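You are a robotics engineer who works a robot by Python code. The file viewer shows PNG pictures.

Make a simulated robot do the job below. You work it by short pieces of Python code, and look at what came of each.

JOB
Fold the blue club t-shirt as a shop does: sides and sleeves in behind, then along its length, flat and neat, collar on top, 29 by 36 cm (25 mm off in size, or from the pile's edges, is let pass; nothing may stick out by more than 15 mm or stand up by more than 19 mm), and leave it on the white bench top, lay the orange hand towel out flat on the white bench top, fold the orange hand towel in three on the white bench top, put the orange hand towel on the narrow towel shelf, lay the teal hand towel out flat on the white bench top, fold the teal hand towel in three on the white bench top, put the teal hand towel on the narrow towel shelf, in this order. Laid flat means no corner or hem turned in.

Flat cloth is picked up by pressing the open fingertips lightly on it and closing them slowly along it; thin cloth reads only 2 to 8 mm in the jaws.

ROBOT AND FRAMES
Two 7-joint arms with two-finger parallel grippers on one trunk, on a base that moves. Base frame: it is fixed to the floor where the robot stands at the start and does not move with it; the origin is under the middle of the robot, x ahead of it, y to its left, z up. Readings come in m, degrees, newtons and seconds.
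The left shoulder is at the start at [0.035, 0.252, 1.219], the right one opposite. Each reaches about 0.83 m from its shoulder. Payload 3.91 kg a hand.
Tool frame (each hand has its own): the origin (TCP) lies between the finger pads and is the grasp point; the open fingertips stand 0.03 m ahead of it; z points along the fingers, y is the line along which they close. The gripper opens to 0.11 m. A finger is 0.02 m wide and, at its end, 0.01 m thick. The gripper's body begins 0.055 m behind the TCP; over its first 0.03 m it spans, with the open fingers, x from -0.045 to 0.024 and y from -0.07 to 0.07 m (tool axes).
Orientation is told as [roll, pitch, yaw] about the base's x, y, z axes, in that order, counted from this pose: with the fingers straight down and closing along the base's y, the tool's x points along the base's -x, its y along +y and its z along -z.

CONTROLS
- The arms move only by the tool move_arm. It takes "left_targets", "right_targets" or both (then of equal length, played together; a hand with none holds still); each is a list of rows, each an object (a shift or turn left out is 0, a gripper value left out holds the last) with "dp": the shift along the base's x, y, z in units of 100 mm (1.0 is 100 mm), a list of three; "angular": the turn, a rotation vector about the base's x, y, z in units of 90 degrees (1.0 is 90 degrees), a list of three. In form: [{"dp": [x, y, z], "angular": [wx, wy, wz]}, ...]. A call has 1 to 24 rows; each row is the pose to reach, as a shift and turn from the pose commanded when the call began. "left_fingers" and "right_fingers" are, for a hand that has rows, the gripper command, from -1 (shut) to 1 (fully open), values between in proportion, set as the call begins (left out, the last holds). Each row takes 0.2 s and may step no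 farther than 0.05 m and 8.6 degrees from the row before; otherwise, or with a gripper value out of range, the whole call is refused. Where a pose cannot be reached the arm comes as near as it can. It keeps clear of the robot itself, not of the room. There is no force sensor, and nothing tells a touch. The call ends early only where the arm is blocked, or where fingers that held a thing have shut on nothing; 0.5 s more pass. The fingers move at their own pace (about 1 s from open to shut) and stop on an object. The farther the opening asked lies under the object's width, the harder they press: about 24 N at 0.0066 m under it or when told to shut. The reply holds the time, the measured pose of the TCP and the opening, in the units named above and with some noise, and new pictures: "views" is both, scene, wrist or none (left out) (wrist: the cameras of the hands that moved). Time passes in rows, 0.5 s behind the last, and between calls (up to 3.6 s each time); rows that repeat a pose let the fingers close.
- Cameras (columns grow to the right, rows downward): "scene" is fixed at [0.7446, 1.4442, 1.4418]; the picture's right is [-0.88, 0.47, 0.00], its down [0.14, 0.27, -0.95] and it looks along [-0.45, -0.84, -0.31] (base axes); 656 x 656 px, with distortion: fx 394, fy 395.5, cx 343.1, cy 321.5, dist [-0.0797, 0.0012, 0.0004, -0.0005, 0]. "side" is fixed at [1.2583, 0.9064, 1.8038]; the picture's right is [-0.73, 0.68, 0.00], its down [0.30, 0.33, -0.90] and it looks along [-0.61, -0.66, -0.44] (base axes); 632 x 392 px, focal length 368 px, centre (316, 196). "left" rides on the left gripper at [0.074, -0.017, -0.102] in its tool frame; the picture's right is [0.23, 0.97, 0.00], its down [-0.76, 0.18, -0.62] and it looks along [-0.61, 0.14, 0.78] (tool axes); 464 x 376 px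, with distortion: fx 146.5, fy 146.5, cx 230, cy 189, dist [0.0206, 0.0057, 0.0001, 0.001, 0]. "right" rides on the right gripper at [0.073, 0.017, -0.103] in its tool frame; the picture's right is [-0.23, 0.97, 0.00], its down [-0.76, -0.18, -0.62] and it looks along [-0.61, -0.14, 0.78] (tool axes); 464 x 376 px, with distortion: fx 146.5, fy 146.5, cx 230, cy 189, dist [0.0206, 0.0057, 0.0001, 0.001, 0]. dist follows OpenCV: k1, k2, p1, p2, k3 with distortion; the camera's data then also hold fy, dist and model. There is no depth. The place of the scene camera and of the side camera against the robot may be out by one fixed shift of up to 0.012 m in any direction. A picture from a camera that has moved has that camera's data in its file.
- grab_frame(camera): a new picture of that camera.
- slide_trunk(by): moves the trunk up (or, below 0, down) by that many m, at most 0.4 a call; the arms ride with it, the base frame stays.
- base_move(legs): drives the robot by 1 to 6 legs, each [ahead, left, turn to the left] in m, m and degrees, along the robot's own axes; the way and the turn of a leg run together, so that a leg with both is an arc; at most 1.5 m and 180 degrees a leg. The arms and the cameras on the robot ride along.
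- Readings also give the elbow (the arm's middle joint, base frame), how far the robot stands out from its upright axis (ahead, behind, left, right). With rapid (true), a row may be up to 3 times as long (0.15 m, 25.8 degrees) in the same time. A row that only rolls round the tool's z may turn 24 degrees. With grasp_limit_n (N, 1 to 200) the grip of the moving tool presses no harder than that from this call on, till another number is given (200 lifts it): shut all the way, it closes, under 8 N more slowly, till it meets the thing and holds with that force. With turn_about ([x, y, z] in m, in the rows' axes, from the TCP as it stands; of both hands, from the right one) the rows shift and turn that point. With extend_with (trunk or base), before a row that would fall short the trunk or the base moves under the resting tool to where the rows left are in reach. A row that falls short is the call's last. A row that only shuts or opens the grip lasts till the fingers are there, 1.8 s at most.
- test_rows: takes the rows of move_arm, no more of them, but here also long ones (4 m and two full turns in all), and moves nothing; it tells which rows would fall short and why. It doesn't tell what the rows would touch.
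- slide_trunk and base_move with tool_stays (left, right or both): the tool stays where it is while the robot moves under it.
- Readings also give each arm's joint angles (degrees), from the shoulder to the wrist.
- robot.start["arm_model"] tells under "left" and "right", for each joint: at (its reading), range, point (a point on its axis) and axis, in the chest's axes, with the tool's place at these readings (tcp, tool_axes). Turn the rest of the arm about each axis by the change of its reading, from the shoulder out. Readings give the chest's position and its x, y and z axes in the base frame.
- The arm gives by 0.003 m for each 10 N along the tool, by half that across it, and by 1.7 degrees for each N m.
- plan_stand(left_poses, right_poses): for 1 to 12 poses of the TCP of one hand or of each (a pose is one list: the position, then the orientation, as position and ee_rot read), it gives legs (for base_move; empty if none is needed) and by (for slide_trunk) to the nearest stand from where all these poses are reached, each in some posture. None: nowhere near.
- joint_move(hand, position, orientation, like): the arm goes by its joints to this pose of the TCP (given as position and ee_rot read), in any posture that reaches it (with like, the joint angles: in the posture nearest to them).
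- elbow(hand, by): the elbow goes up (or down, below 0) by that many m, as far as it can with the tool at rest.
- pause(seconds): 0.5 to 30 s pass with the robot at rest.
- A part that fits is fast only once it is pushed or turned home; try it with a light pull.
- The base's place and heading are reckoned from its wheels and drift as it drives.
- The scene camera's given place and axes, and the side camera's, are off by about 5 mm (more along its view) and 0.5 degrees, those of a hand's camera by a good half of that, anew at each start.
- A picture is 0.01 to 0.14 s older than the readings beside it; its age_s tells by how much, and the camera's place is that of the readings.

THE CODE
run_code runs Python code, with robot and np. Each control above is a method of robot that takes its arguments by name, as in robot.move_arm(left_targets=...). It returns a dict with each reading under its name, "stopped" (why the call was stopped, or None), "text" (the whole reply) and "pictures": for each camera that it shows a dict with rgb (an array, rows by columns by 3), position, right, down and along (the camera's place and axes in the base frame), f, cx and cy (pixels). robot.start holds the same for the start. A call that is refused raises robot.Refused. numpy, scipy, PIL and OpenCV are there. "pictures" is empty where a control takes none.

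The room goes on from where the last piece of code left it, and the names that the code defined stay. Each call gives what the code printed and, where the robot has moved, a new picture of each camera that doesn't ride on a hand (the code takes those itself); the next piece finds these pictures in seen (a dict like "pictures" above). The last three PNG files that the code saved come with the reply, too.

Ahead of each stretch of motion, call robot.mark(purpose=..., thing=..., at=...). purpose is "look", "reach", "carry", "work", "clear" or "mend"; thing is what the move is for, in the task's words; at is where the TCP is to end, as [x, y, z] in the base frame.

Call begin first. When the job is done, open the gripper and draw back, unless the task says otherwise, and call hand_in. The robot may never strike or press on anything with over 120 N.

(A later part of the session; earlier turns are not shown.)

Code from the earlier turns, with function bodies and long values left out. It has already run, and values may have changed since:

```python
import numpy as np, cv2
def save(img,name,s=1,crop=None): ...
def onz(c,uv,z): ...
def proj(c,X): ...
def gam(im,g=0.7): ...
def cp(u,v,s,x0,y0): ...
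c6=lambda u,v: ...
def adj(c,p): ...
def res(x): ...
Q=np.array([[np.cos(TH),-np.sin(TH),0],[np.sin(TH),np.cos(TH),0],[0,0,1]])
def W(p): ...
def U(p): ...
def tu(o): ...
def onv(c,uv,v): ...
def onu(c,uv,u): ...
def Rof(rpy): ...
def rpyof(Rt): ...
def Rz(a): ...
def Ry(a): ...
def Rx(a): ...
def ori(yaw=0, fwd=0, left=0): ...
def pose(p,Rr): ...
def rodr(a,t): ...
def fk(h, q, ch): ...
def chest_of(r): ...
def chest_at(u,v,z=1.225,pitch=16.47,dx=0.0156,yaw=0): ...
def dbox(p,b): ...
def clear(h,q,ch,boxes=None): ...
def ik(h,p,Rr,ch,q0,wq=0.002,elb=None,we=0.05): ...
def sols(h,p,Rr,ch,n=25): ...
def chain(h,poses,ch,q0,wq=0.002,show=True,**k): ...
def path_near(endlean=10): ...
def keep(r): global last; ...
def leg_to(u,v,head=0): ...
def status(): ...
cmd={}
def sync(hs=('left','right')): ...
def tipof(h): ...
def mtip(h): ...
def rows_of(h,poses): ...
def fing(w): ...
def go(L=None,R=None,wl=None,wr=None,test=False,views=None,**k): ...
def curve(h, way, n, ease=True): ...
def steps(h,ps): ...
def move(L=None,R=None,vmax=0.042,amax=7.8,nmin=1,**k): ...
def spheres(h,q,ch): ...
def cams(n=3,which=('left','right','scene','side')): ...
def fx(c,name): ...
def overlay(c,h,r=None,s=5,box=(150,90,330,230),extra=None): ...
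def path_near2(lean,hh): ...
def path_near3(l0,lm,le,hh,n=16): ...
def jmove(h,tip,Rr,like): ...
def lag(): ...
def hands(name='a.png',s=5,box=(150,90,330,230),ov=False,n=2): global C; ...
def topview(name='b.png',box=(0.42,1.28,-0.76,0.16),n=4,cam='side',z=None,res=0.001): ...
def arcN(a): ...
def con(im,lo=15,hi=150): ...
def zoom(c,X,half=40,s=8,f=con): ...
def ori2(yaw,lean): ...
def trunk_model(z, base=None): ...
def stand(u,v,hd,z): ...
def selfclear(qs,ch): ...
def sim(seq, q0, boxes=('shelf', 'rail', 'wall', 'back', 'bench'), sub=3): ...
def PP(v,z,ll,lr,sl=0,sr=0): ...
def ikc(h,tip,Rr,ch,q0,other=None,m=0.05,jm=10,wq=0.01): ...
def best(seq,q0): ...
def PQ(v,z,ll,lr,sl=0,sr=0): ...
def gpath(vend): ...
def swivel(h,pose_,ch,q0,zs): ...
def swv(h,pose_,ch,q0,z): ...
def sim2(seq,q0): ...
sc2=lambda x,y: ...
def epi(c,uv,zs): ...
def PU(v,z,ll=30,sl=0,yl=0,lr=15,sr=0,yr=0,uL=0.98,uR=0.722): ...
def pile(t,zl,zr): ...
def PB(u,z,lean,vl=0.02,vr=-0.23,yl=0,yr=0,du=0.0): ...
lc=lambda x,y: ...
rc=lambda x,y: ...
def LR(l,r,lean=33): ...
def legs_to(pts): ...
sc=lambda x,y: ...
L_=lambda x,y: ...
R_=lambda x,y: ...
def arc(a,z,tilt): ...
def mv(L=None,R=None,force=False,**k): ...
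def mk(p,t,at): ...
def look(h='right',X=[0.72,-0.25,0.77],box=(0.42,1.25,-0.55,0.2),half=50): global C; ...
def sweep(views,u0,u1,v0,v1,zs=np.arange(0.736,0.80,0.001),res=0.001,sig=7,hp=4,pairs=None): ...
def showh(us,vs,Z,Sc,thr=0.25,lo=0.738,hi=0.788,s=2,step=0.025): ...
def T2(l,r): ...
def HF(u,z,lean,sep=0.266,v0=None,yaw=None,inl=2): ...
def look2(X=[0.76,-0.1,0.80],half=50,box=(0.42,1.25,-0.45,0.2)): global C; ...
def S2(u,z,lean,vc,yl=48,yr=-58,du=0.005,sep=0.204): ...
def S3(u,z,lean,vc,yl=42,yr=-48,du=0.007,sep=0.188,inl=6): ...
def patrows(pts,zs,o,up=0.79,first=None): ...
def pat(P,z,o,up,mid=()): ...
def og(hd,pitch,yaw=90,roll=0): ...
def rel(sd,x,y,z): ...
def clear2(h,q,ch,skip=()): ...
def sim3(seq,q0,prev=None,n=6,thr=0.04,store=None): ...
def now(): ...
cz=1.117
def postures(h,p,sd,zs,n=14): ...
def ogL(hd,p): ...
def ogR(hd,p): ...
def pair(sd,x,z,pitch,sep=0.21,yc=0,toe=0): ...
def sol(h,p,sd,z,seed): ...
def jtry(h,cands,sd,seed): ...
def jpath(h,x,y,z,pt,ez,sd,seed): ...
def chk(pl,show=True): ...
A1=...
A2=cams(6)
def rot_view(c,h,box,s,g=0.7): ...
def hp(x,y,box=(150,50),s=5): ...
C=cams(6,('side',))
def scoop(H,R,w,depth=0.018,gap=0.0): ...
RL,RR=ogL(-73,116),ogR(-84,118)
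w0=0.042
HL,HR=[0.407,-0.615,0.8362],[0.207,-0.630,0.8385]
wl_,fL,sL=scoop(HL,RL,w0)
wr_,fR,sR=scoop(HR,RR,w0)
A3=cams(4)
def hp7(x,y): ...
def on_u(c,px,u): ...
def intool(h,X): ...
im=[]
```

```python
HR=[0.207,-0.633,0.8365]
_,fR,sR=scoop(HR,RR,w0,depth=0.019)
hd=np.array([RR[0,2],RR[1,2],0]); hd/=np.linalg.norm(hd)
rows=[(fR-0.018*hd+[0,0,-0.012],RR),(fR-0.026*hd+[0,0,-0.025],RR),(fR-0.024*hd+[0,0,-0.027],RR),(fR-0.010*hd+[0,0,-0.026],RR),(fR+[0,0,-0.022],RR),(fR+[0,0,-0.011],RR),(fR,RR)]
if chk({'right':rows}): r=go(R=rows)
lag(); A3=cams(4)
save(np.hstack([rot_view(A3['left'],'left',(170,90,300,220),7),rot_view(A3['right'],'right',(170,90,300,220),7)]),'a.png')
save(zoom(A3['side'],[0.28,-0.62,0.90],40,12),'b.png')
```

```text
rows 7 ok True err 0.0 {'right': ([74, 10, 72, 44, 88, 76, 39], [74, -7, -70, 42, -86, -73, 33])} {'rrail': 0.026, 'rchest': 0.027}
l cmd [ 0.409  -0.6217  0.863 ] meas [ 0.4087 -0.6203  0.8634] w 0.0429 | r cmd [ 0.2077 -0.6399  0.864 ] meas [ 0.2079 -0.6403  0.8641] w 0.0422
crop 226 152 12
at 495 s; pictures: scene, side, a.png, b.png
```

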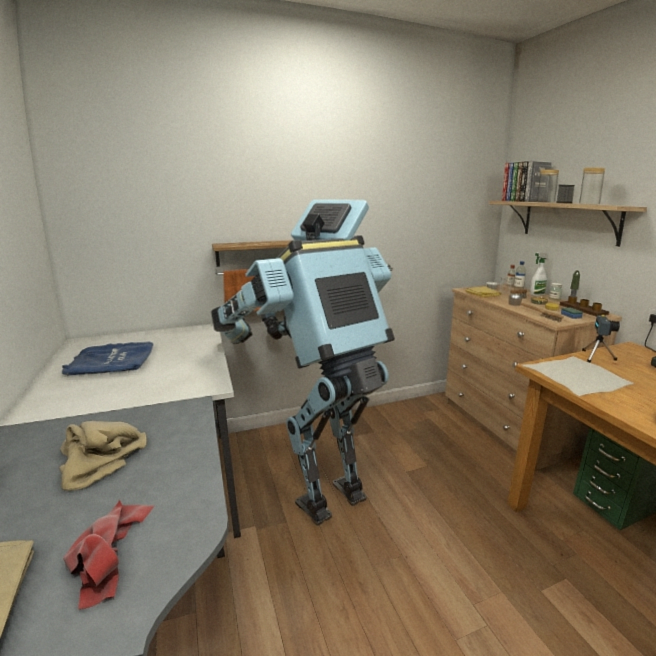

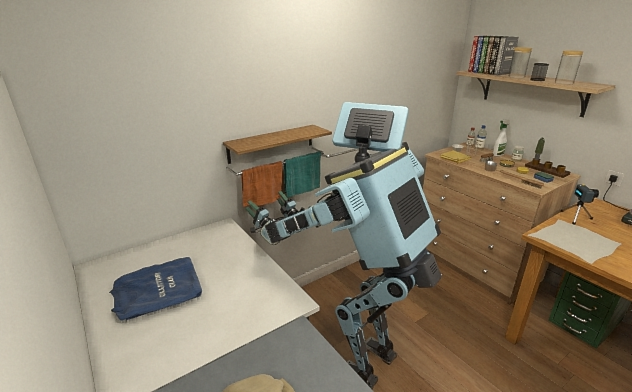

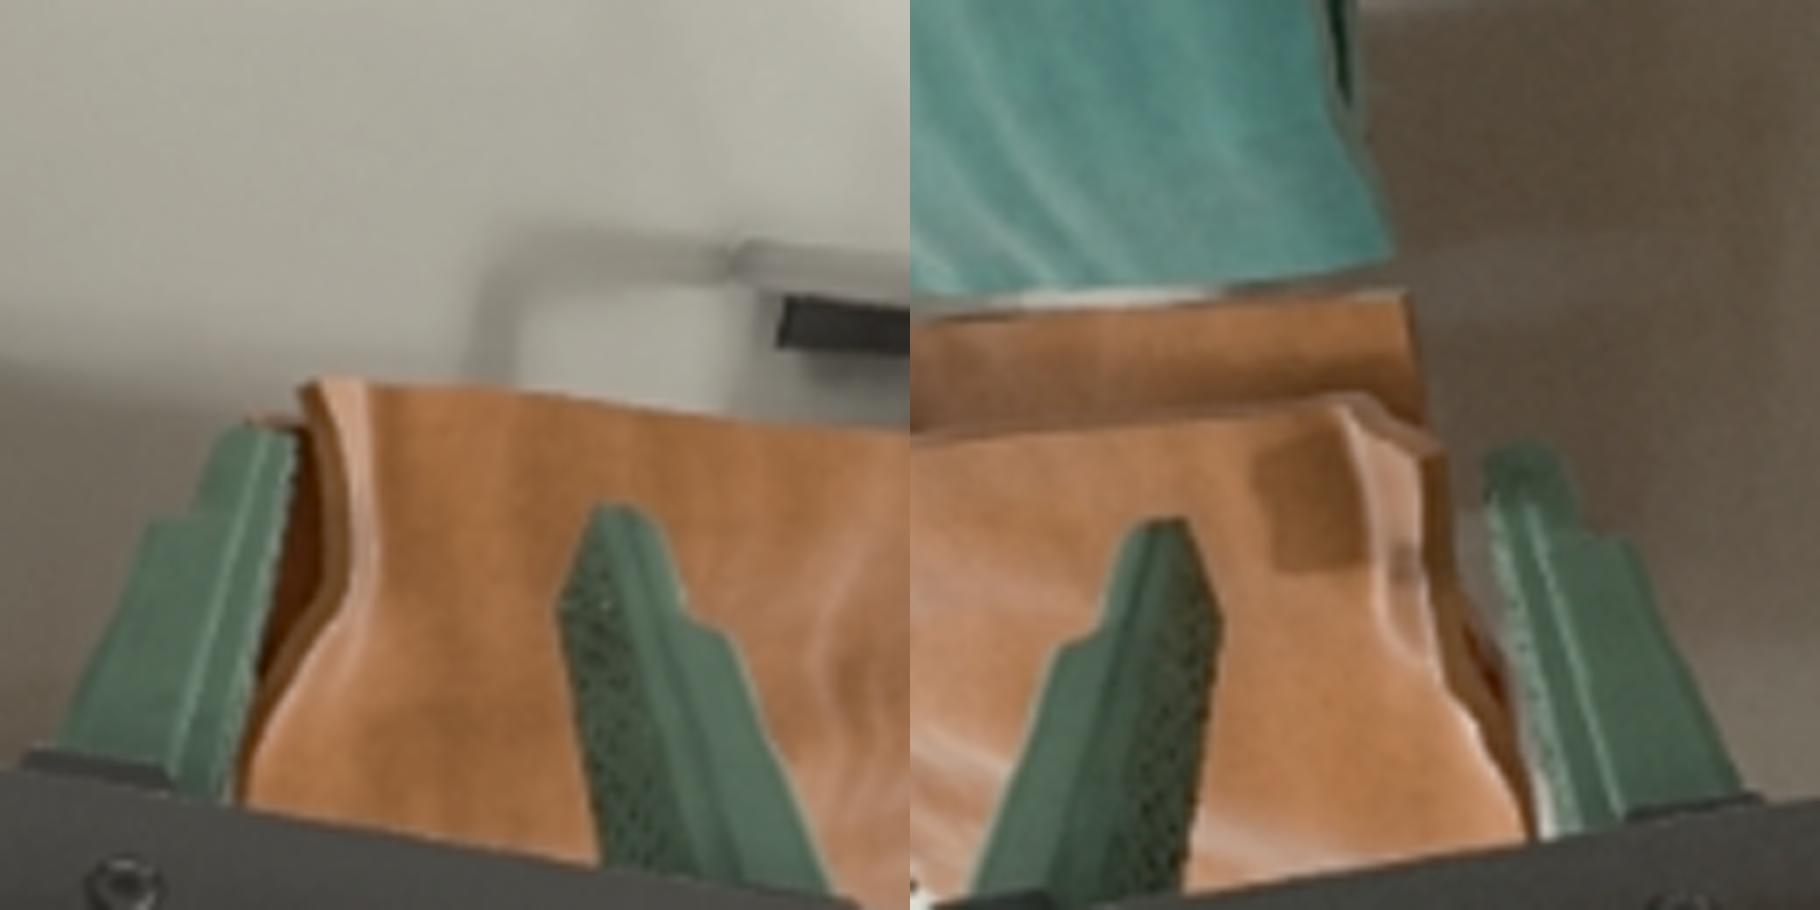

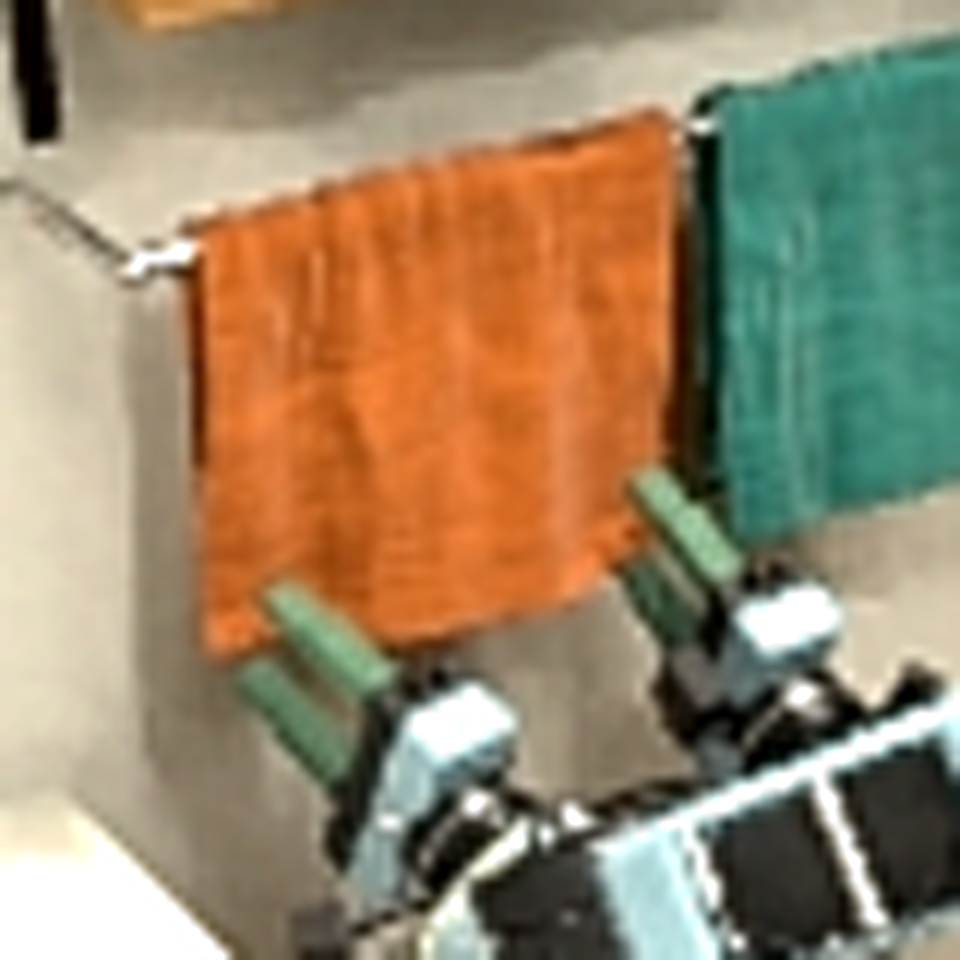

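```python
hdl=np.array([RL[0,2],RL[1,2],0]); hdl/=np.linalg.norm(hdl)
fL2=fL+np.array([0.001,-0.011,0.0])
rows=[(fL+[0,0,-0.012],RL),(fL+[0,0,-0.02],RL),(fL2+[0,0,-0.02],RL),(fL2+[0,0,-0.01],RL),(fL2,RL)]
if chk({'left':rows}): r=go(L=rows); fL=fL2
lag(); A3=cams(4)
save(np.hstack([rot_view(A3['left'],'left',(170,90,300,220),7),rot_view(A3['right'],'right',(170,90,300,220),7)]),'a.png')
save(zoom(A3['side'],[0.28,-0.62,0.90],40,12),'b.png')
```

```text
rows 5 ok True err 0.0 {'left': ([87, 19, 97, 55, 68, 72, 55], [87, 18, -97, 54, -66, -70, 51])} {'lrail': 0.027, 'lbench': 0.038, 'lbenchH': 0.021, 'rchest': 0.035}
l cmd [ 0.41   -0.6327  0.863 ] meas [ 0.4095 -0.6313  0.8633] w 0.0422 | r cmd [ 0.2077 -0.6399  0.864 ] meas [ 0.208  -0.6403  0.8641] w 0.0422
crop 226 152 12
at 497 s; pictures: scene, side, a.png, b.png
```

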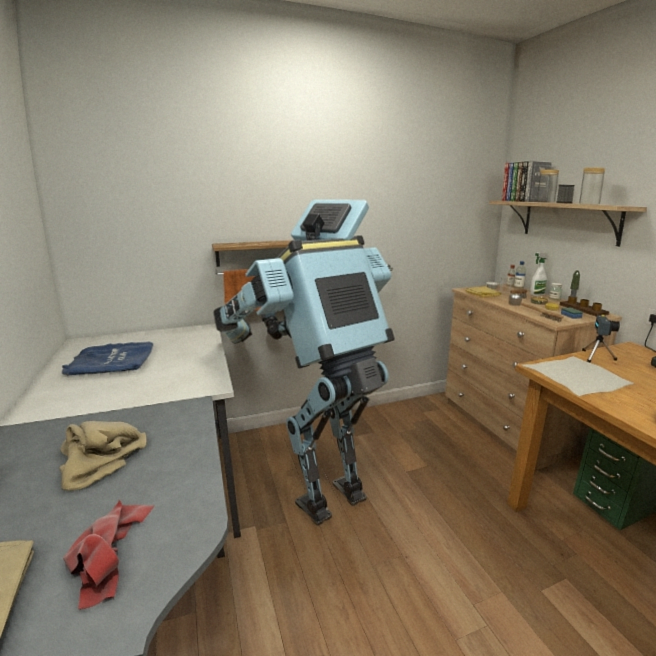

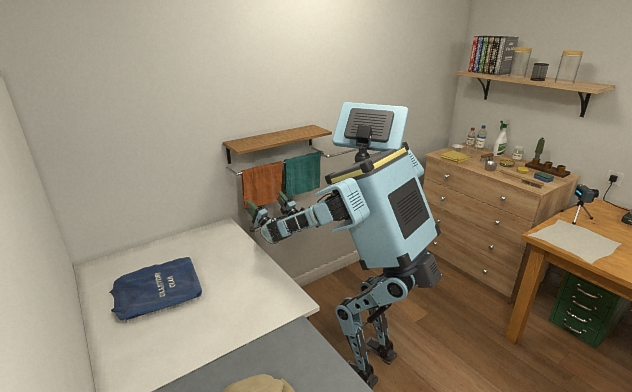

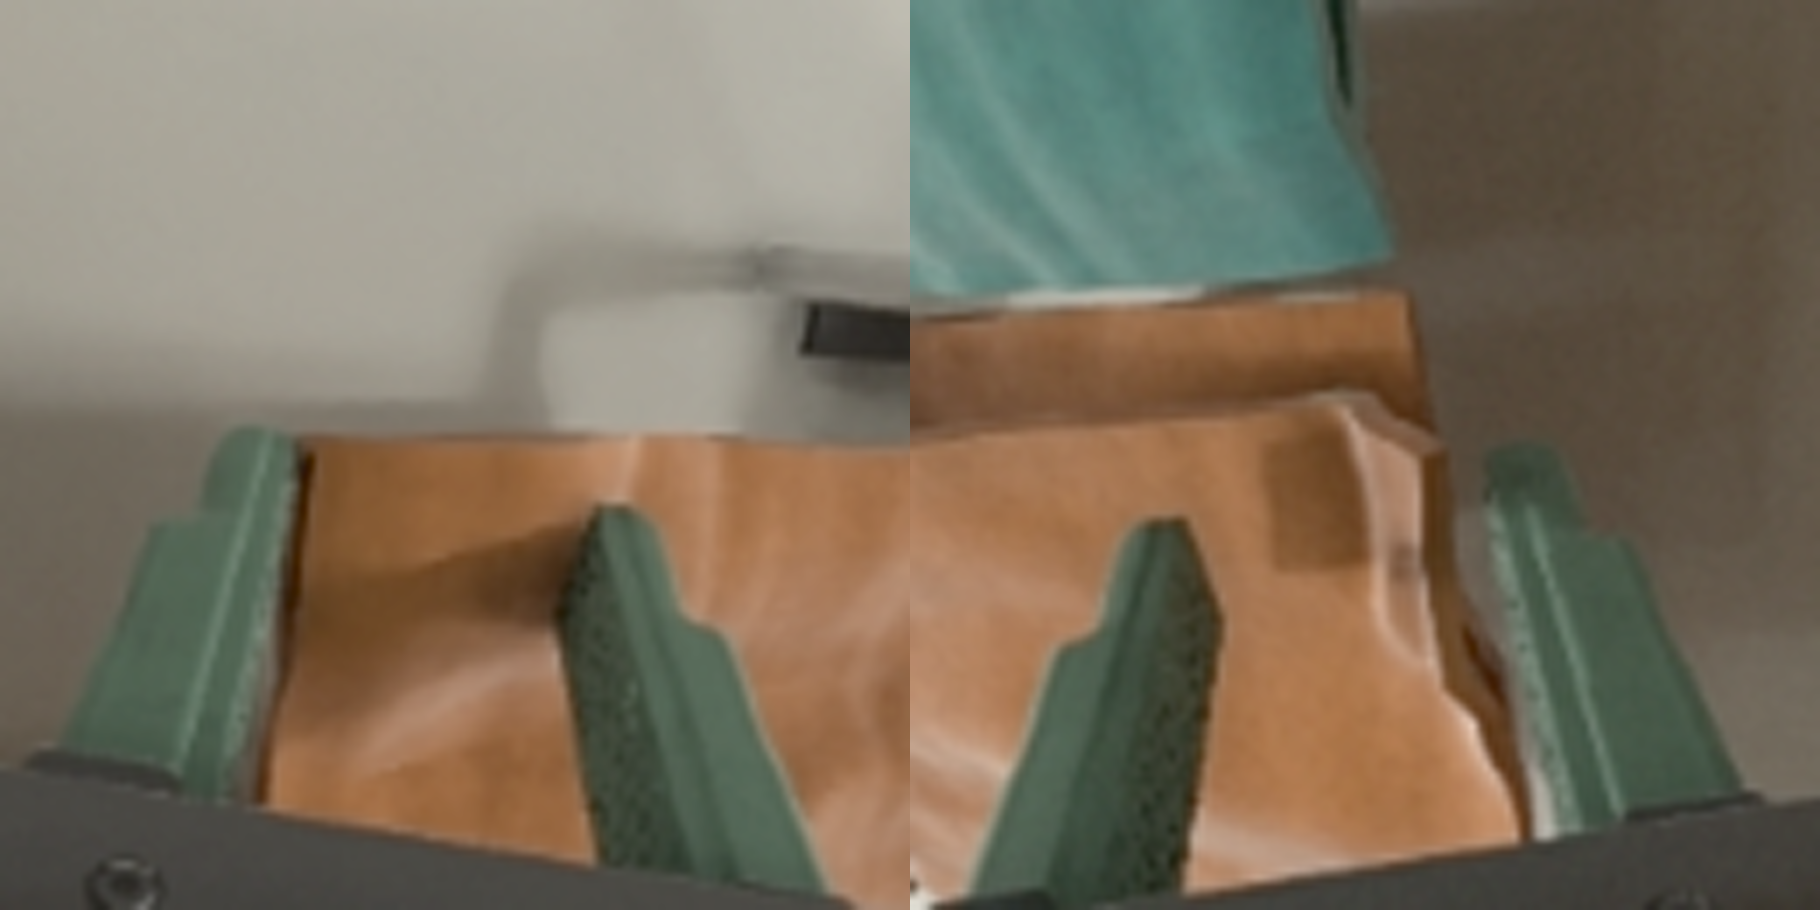

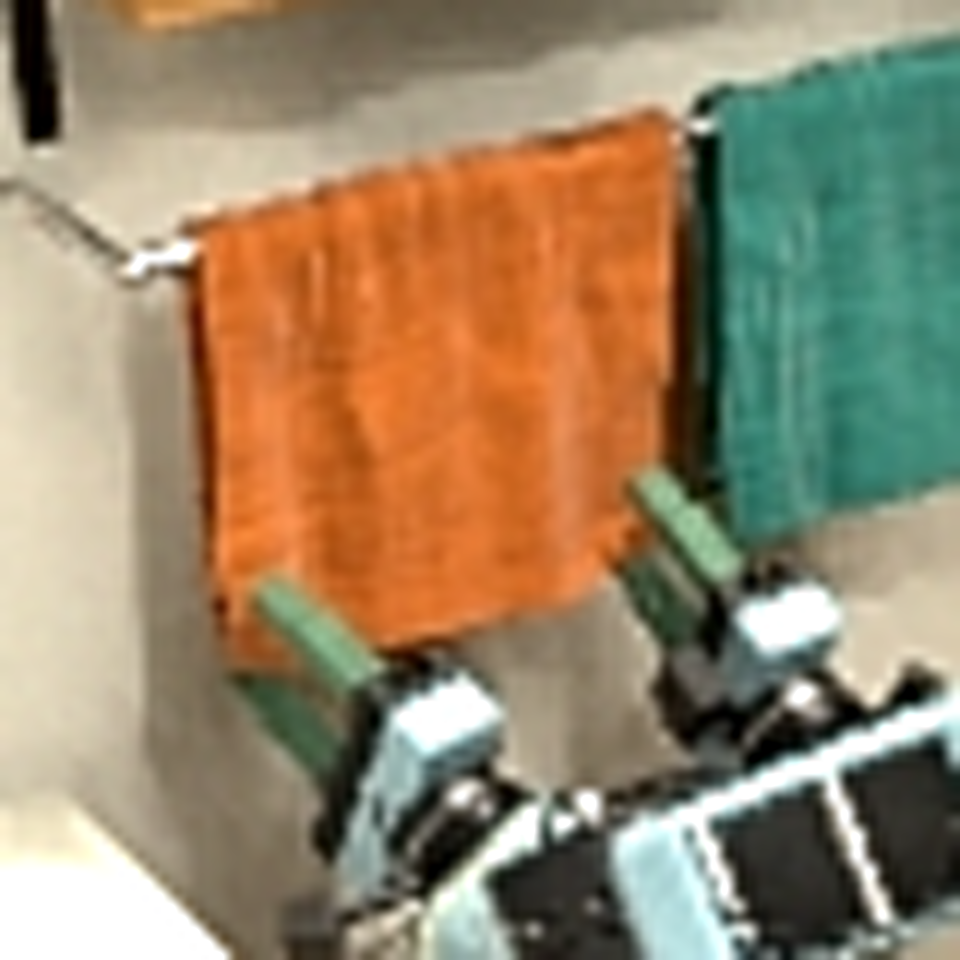

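```python
sR2=np.array([-0.0005,0.002,-0.014]); sL2=sL*[1,0.8,0.9]
mk('work','orange hand towel (pinch the hem corners)',list((fL+fR)/2+sL))
r=go(L=[(fL+sL2*0.5,RL)],R=[(fR+sR2*0.5,RR)],wl=0.021,wr=0.021)
r=go(L=[(fL+sL2,RL)]*2,R=[(fR+sR2,RR)]*2,wl=0.0,wr=0.0)
lag(); A3=cams(4)
save(np.hstack([rot_view(A3['left'],'left',(170,90,300,220),7),rot_view(A3['right'],'right',(170,90,300,220),7)]),'a.png')
save(zoom(A3['side'],[0.28,-0.62,0.90],40,12),'b.png')
```

```text
l cmd [ 0.4073 -0.6256  0.846 ] meas [ 0.4074 -0.6242  0.8464] w 0.0026 | r cmd [ 0.2072 -0.6379  0.85  ] meas [ 0.2073 -0.6382  0.8506] w 0.0030
crop 226 152 12
at 500 s; pictures: scene, side, a.png, b.png
```

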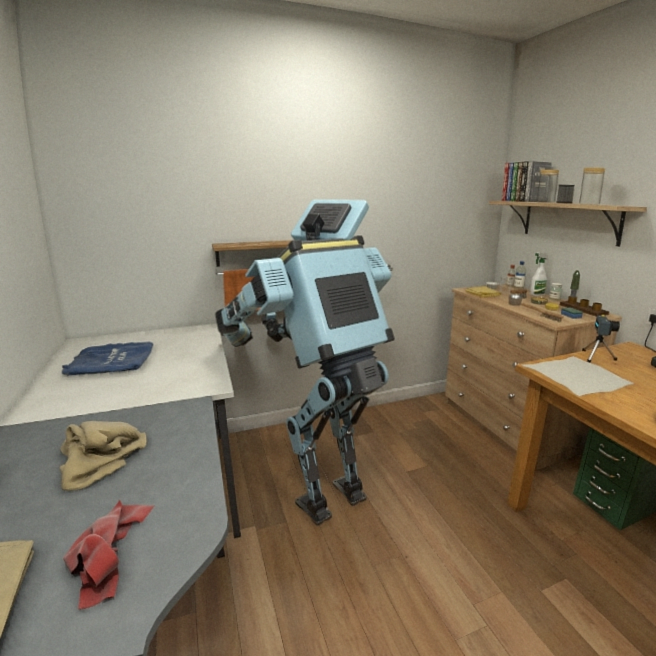

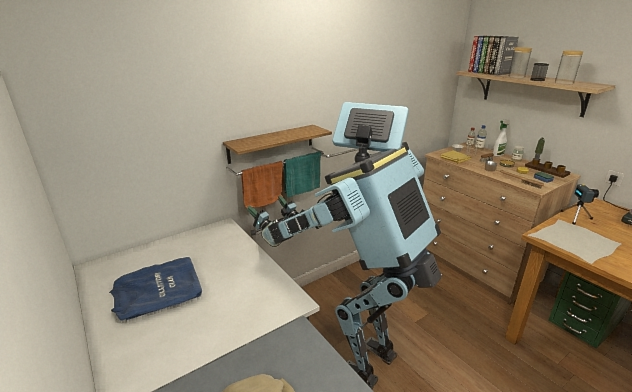

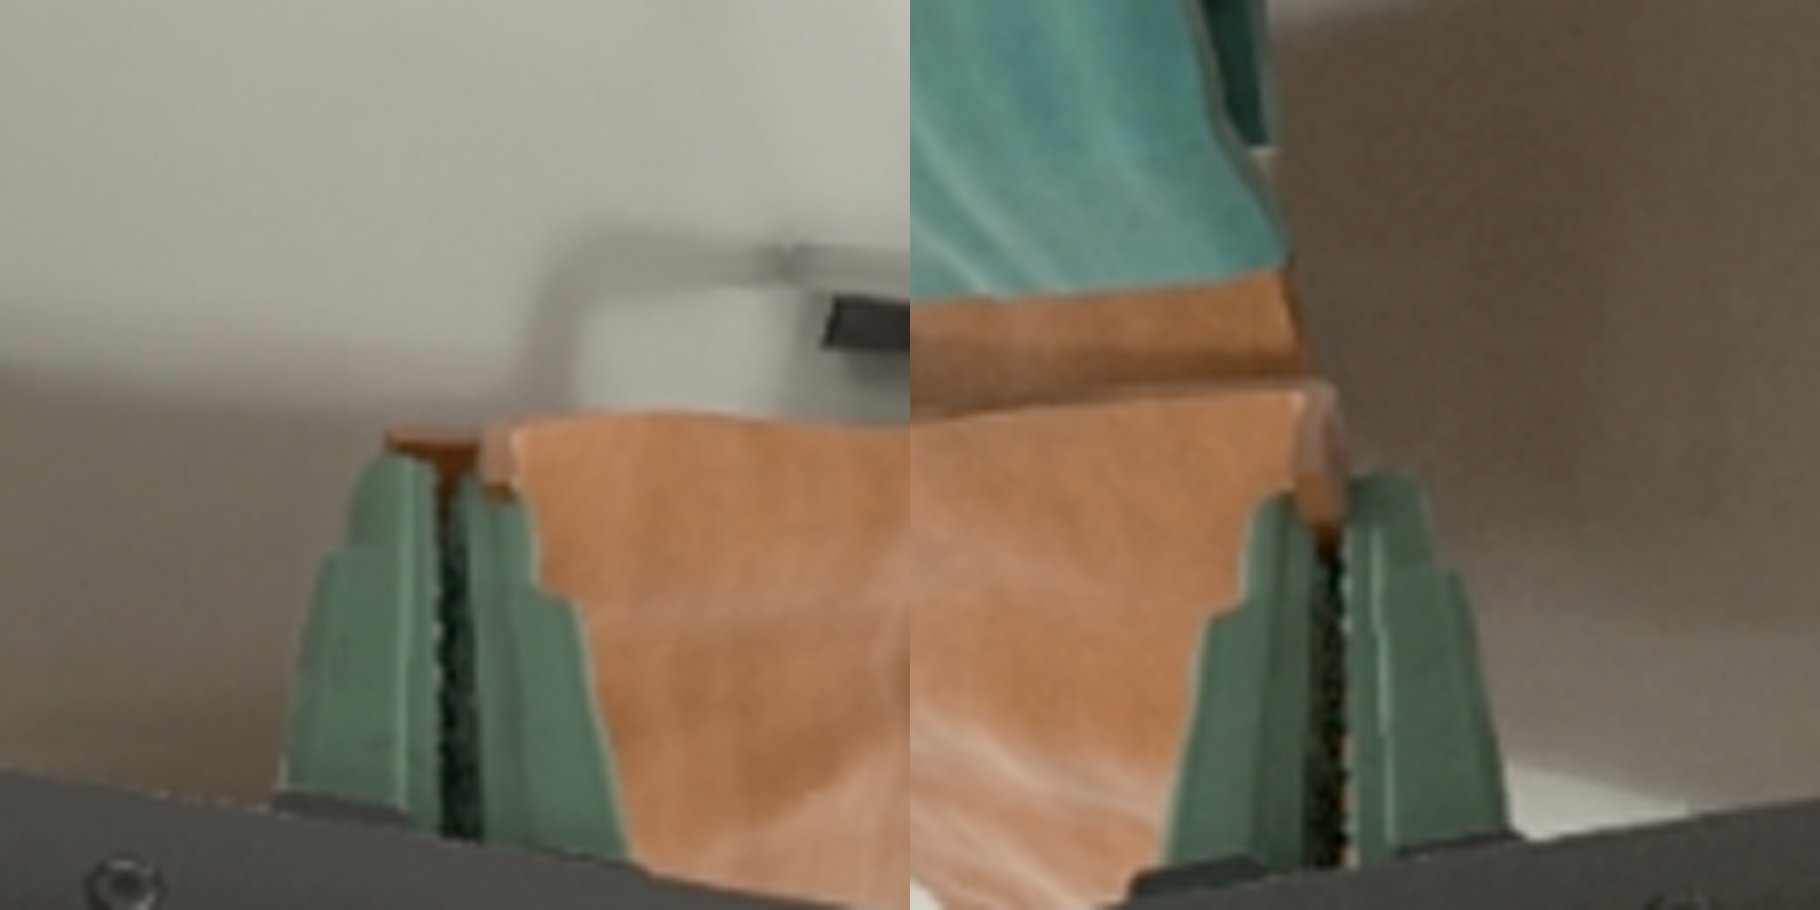

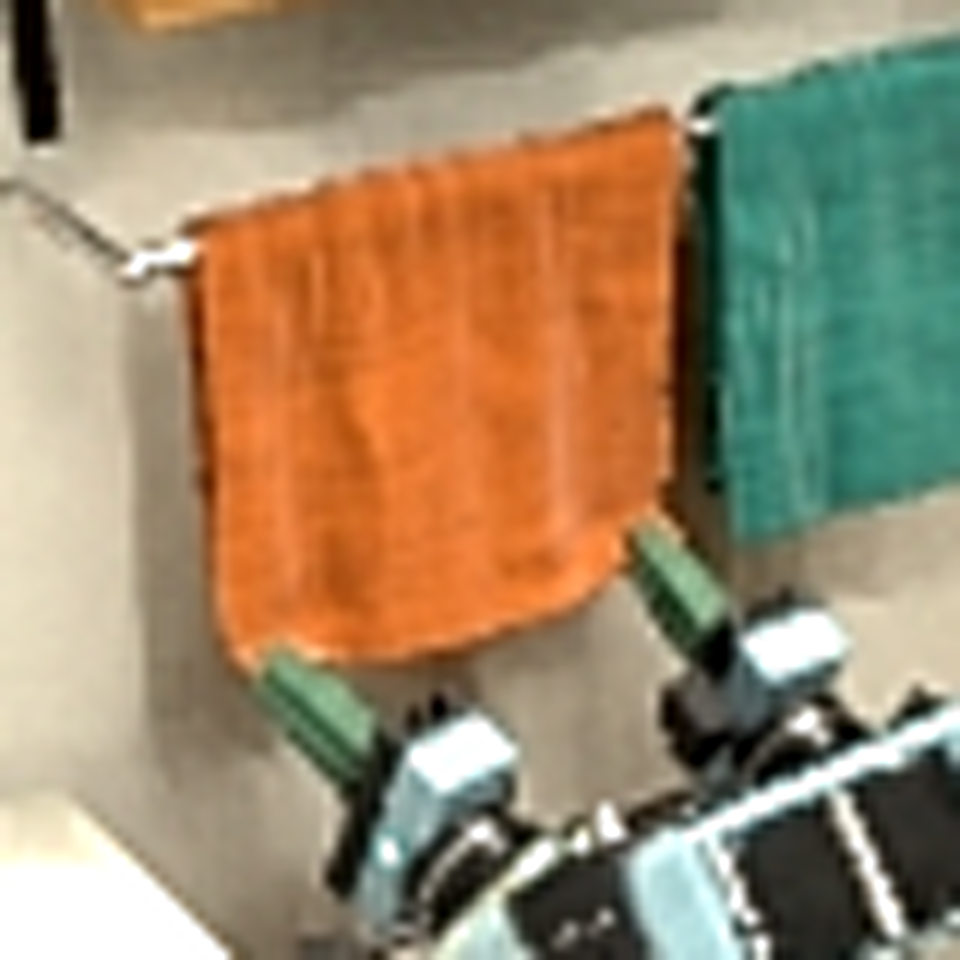

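```python
print('desk corner',U(onz(A3['scene'],(517,365),0.74)),'leg foot',U(onz(A3['scene'],(519,508),0.0)))
gL,gR=tipof('left').copy(),tipof('right').copy()
mk('carry','orange hand towel',[0.27,-0.28,0.90])
r=mv(L=[([0.400,-0.555,0.875],ogL(-76,112))],R=[([0.199,-0.570,0.877],ogR(-84,113))],vmax=0.02)
lag(); A3=cams(4)
save(np.hstack([rot_view(A3['left'],'left',(170,90,300,220),7),rot_view(A3['right'],'right',(170,90,300,220),7)]),'a.png')
save(zoom(A3['side'],[0.28,-0.62,0.90],40,12),'b.png')
```

```text
desk corner [-0.7518  0.318   0.74  ] leg foot [-0.8201  0.4234  0.    ]
rows 5 ok True err 0.0 {'left': ([85, 34, 96, 85, 68, 73, 49], [85, 34, -96, 85, -64, -73, 38]), 'right': ([71, 6, 70, 71, 87, 75, 31], [64, 1, -69, 71, -82, -75, 12])} {'lbenchH': 0.03, 'rchest': 0.035}
l cmd [ 0.4   -0.555  0.875] meas [ 0.3996 -0.5535  0.8753] w 0.0026 | r cmd [ 0.199 -0.57   0.877] meas [ 0.1989 -0.5701  0.8774] w 0.0030
crop 226 152 12
at 502 s; pictures: scene, side, a.png, b.png
```

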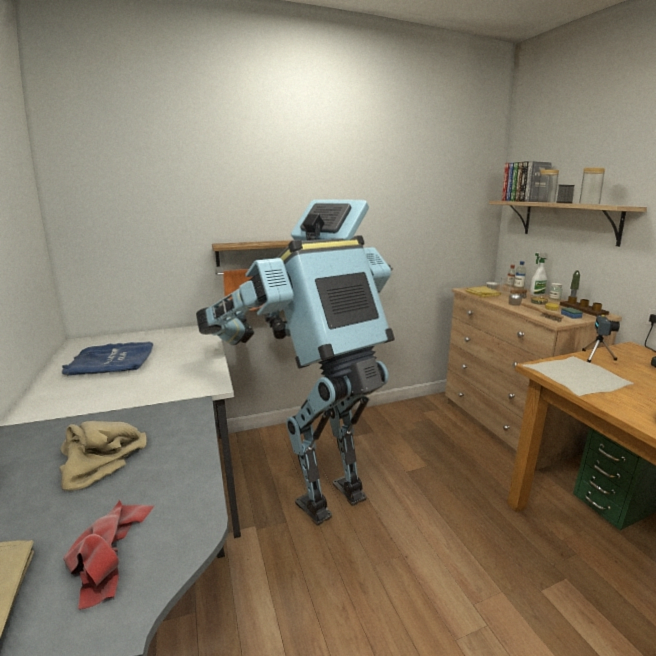

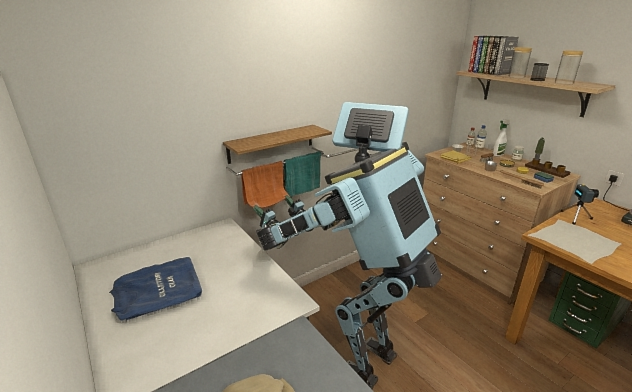

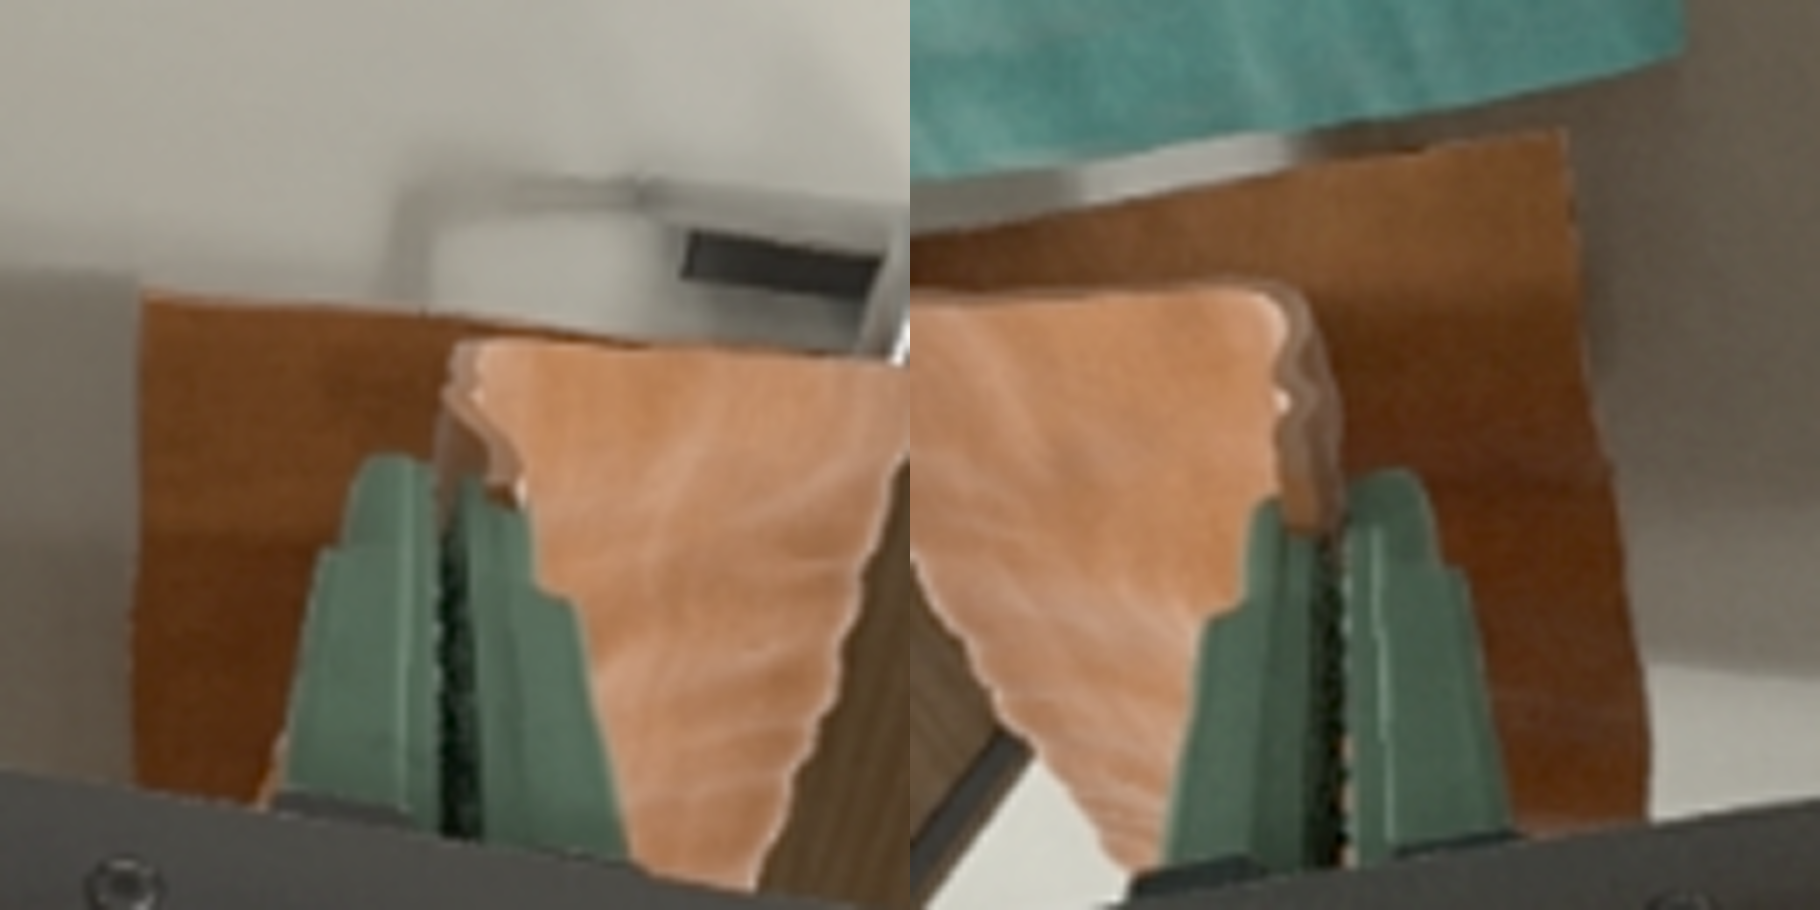

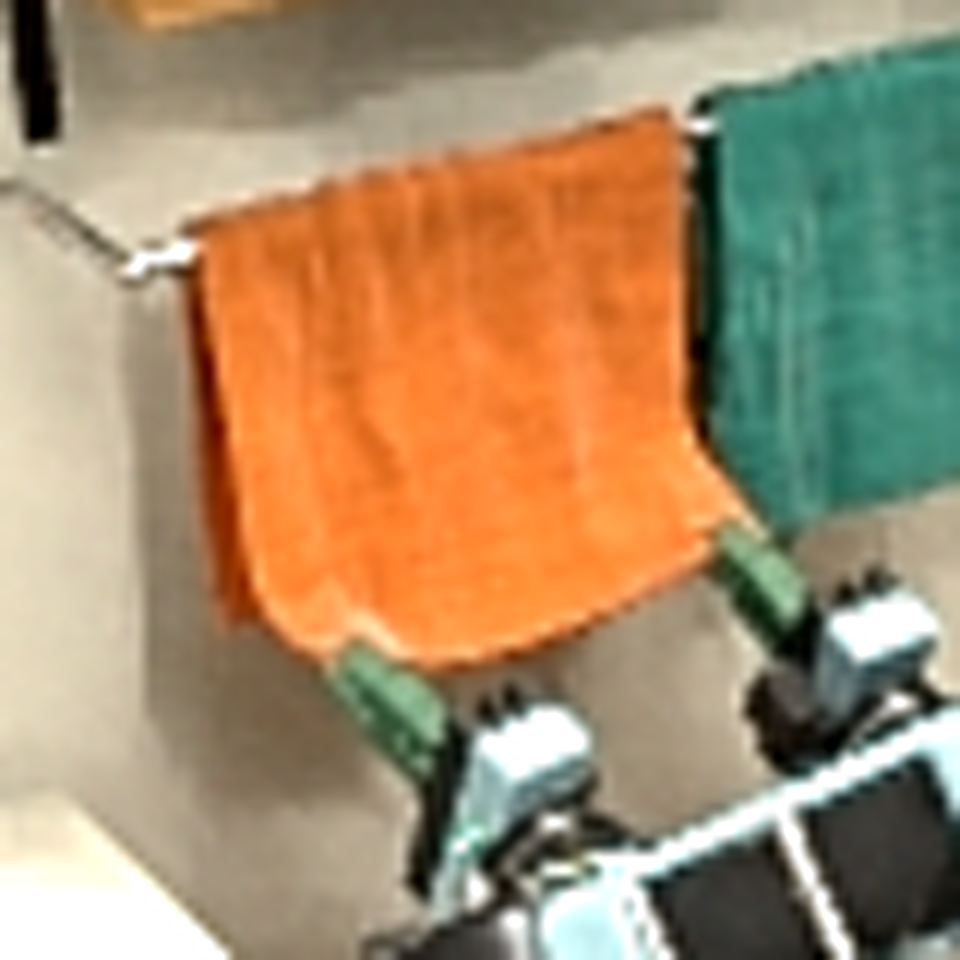

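```python
Tb=(0.0,0.30,-74,cz)
r=keep(robot.base_move(legs=legs_to([Tb[:3]]))); sync(); print(r['stopped']); status()
C=cams(3)
save(np.hstack([zoom(C['side'],[0.28,-0.42,0.85],70,6),zoom(C['scene'],[0.28,-0.42,0.85],70,6)]),'b.png')
save(gam(np.hstack([C['left']['rgb'],C['right']['rgb']]),0.7),'a.png',2)
```

```text
None
t 503.9 base [-0.0055  0.2977] -73.9 chest [0.0121 0.2488 1.1169] pitch 29.2
left tip [ 0.3641 -0.2946  0.8753] rpy [ 112.    -0.2 -166.1] w 0.0026 [ 86.  34. -97.  86. -64. -74.  38.] elb [0.48 0.12 0.94] ('rail', 0.356)
right tip [ 0.1629 -0.3108  0.8775] rpy [-112.8    0.     6. ] w 0.003 [ 65.   2. -70.  72. -81. -76.  12.] elb [-0.15 -0.03  0.84] ('rail', 0.343)
crop 215 144 6
crop 185 247 6
at 510 s; pictures: scene, side, b.png, a.png
```

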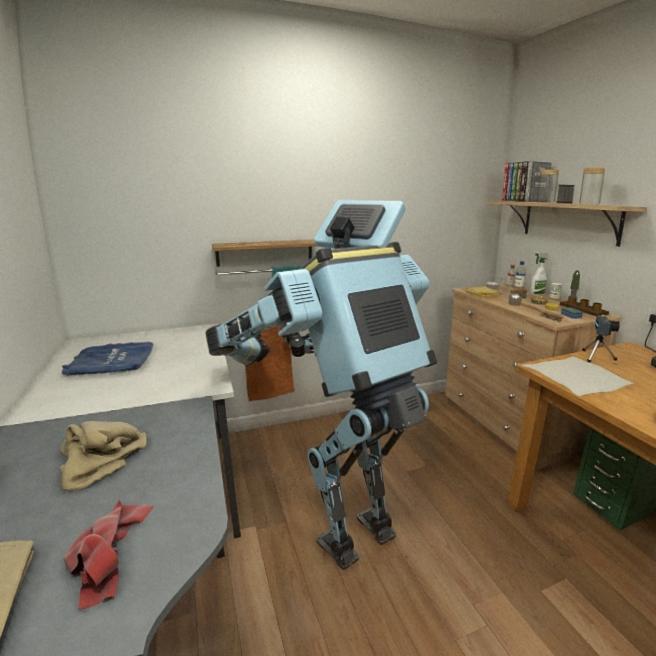

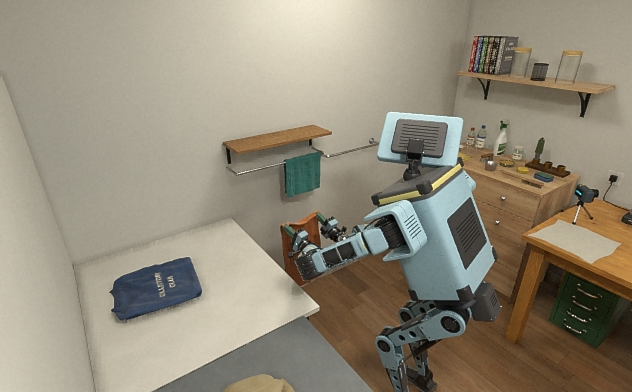

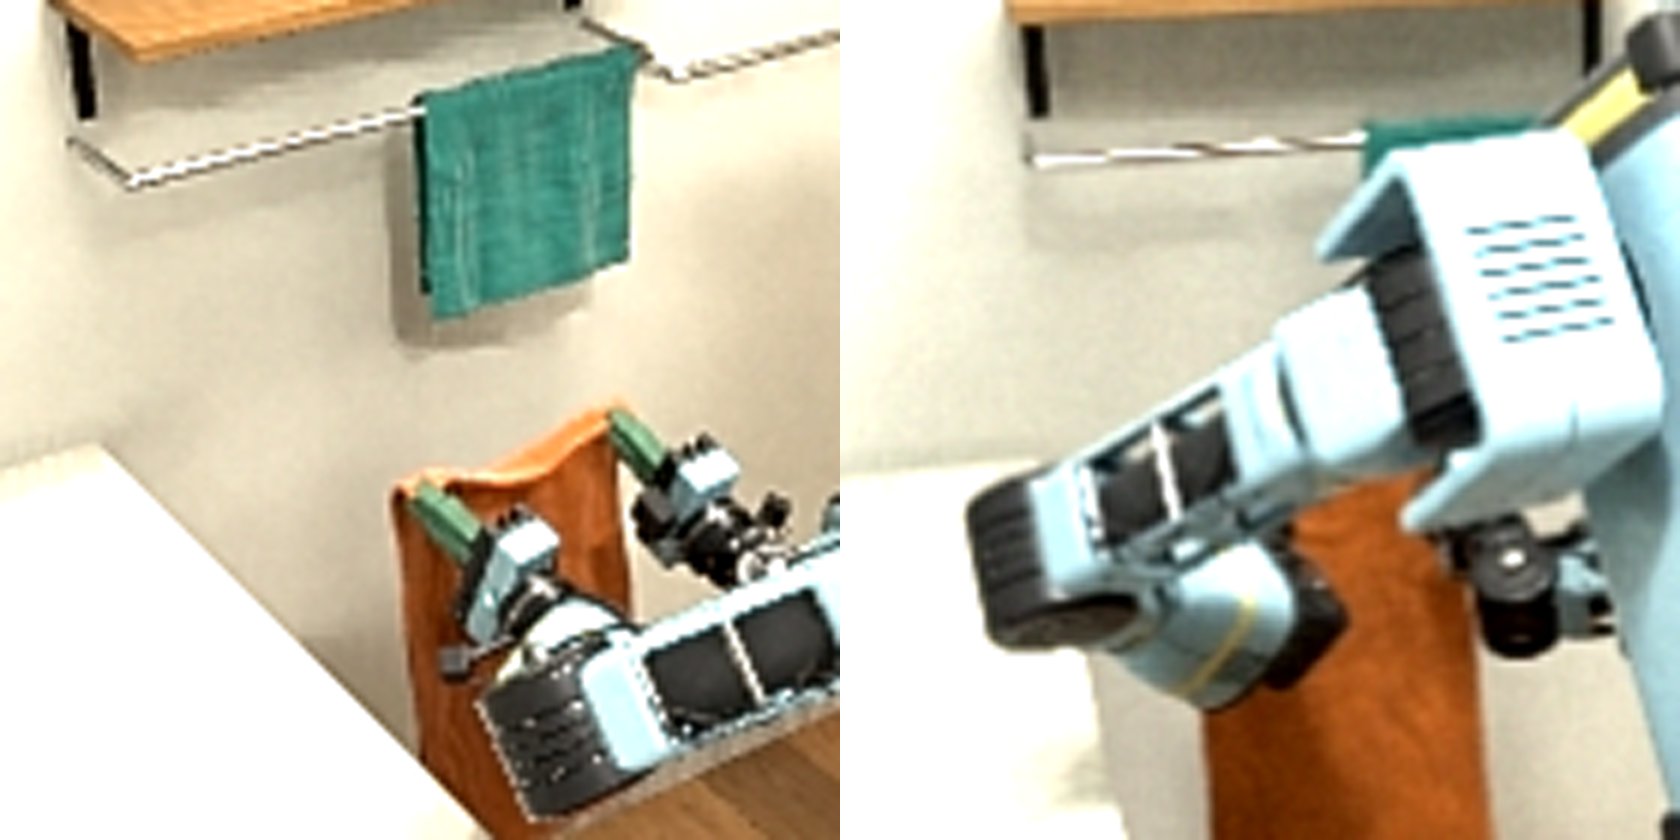

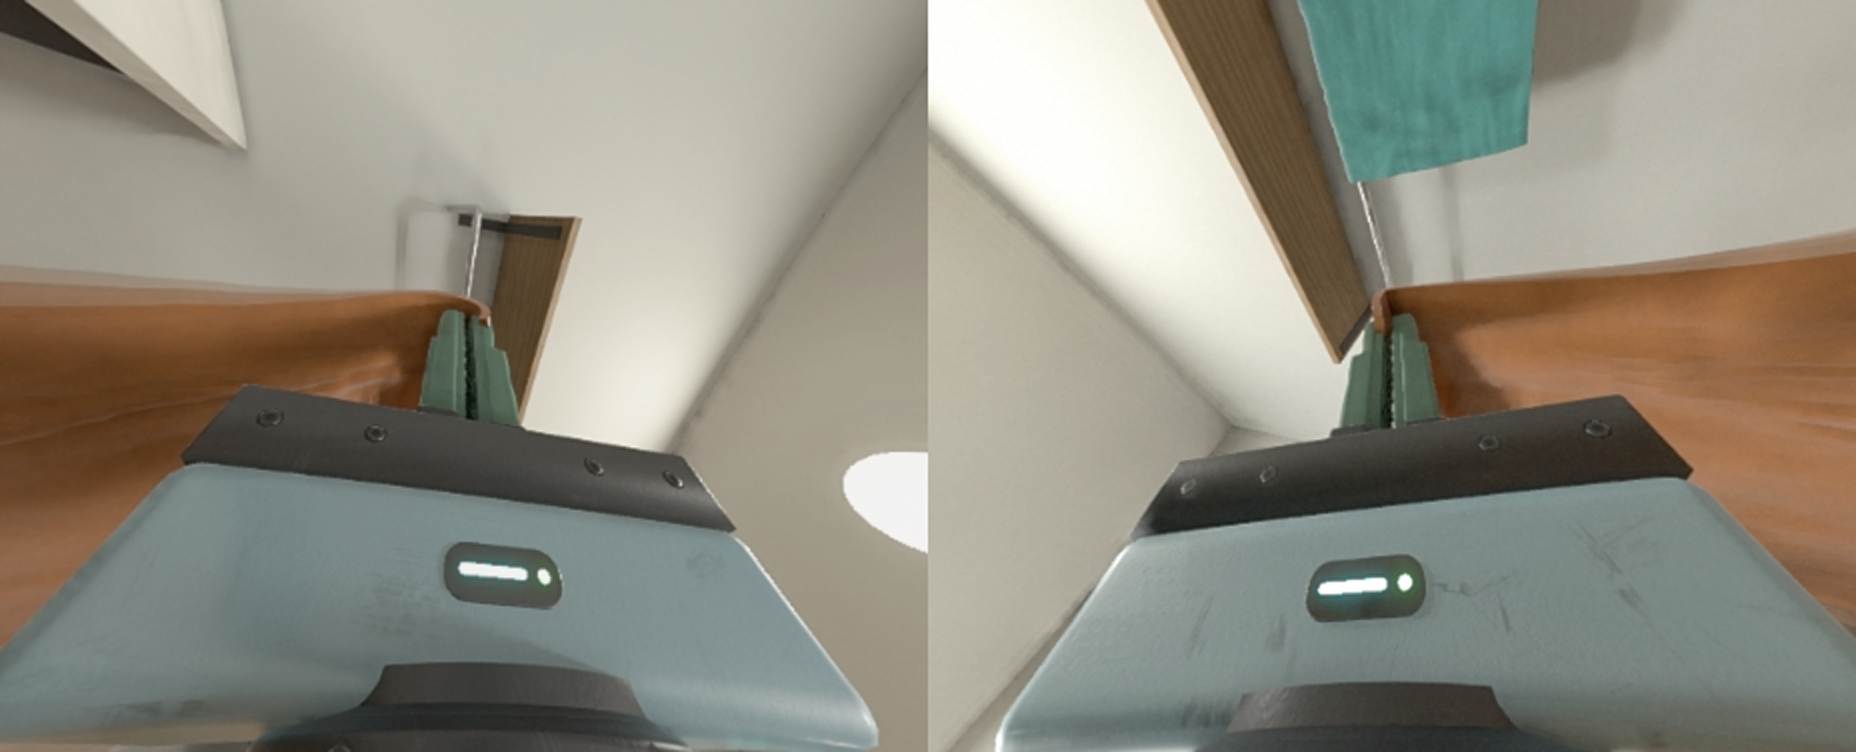

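```python
def on_v(c,px,v):
    o=U(c['position']); d=np.ravel(U(onz(c,px,o[2]-0.1)))-o; return o+d*(v-o[1])/d[1]
print(on_v(C['scene'],(248,401),-0.305),on_v(C['scene'],(294,392),-0.32))
q0,pv=now(); Tb=pv[0]
Ls=(0.08,-0.02,0,cz); vc=-0.015
def tp(u,z,pitch,sep=0.21,vc=-0.015,toe=-4): return ([u,vc+sep/2,z],ogL(-toe,pitch)),([u,vc-sep/2,z],ogR(toe,pitch))
ph=pair(Tb,0.70,1.23,85,toe=-4)
seq=[(Tb,*ph),(Ls,None,None),(Ls,*tp(0.93,1.19,80)),(Ls,*tp(0.72,0.97,75)),(Ls,*tp(0.50,0.752,70))]
q1,pv1=sim3(seq,q0,pv)
```

```text
[ 0.3616 -0.305   0.4477] [ 0.1165 -0.32    0.4487]
(-0.005, 0.298, -73.9, 1.117) [ 0.29 -0.35  1.23] [ 0.09 -0.4   1.23]  {}
       l [126  25 -75  98  18 -81 -18] j6 71-80 j4<108 [0.45 0.04 1.16] r [100   8 -39  98  -5 -85 -50] j6 71-84 j4<104 [-0.17 -0.15  1.03]
(0.08, -0.02, 0.0, 1.117) [0.78 0.08 1.23] [ 0.78 -0.12  1.23]  {}
       l [126  25 -75  98  18 -81 -18] j6 80-80 j4<97 [0.46 0.35 1.16] r [100   8 -39  98  -5 -85 -50] j6 84-84 j4<97 [ 0.47 -0.3   1.03]
(0.08, -0.02, 0.0, 1.117) [0.93 0.09 1.19] [ 0.93 -0.12  1.19]  {}
       l [125   9 -77  52  21 -53 -27] j6 53-76 j4<91 [0.48 0.26 1.15] r [111  -1 -39  51  -3 -56 -49] j6 56-80 j4<91 [ 0.48 -0.25  1.09]
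(0.08, -0.02, 0.0, 1.117) [0.72 0.09 0.97] [ 0.72 -0.12  0.97]  {}
       l [102  31 -86 113   1 -87  -3] j6 61-86 j4<113 [0.44 0.38 1.03] r [ 69  15 -47 112 -18 -82 -38] j6 64-81 j4<112 [ 0.38 -0.34  0.87]
(0.08, -0.02, 0.0, 1.117) [0.5  0.09 0.75] [ 0.5  -0.12  0.75]  {}
       l [  75   29 -110  124  -32 -106   14] j6 90-106 j4<126 [0.36 0.37 0.89] r [ 35  27 -68 123 -52 -81 -14] j6 81-83 j4<125 [ 0.19 -0.4   0.8 ]
at 510 s; pictures: none, as the robot has not moved
```

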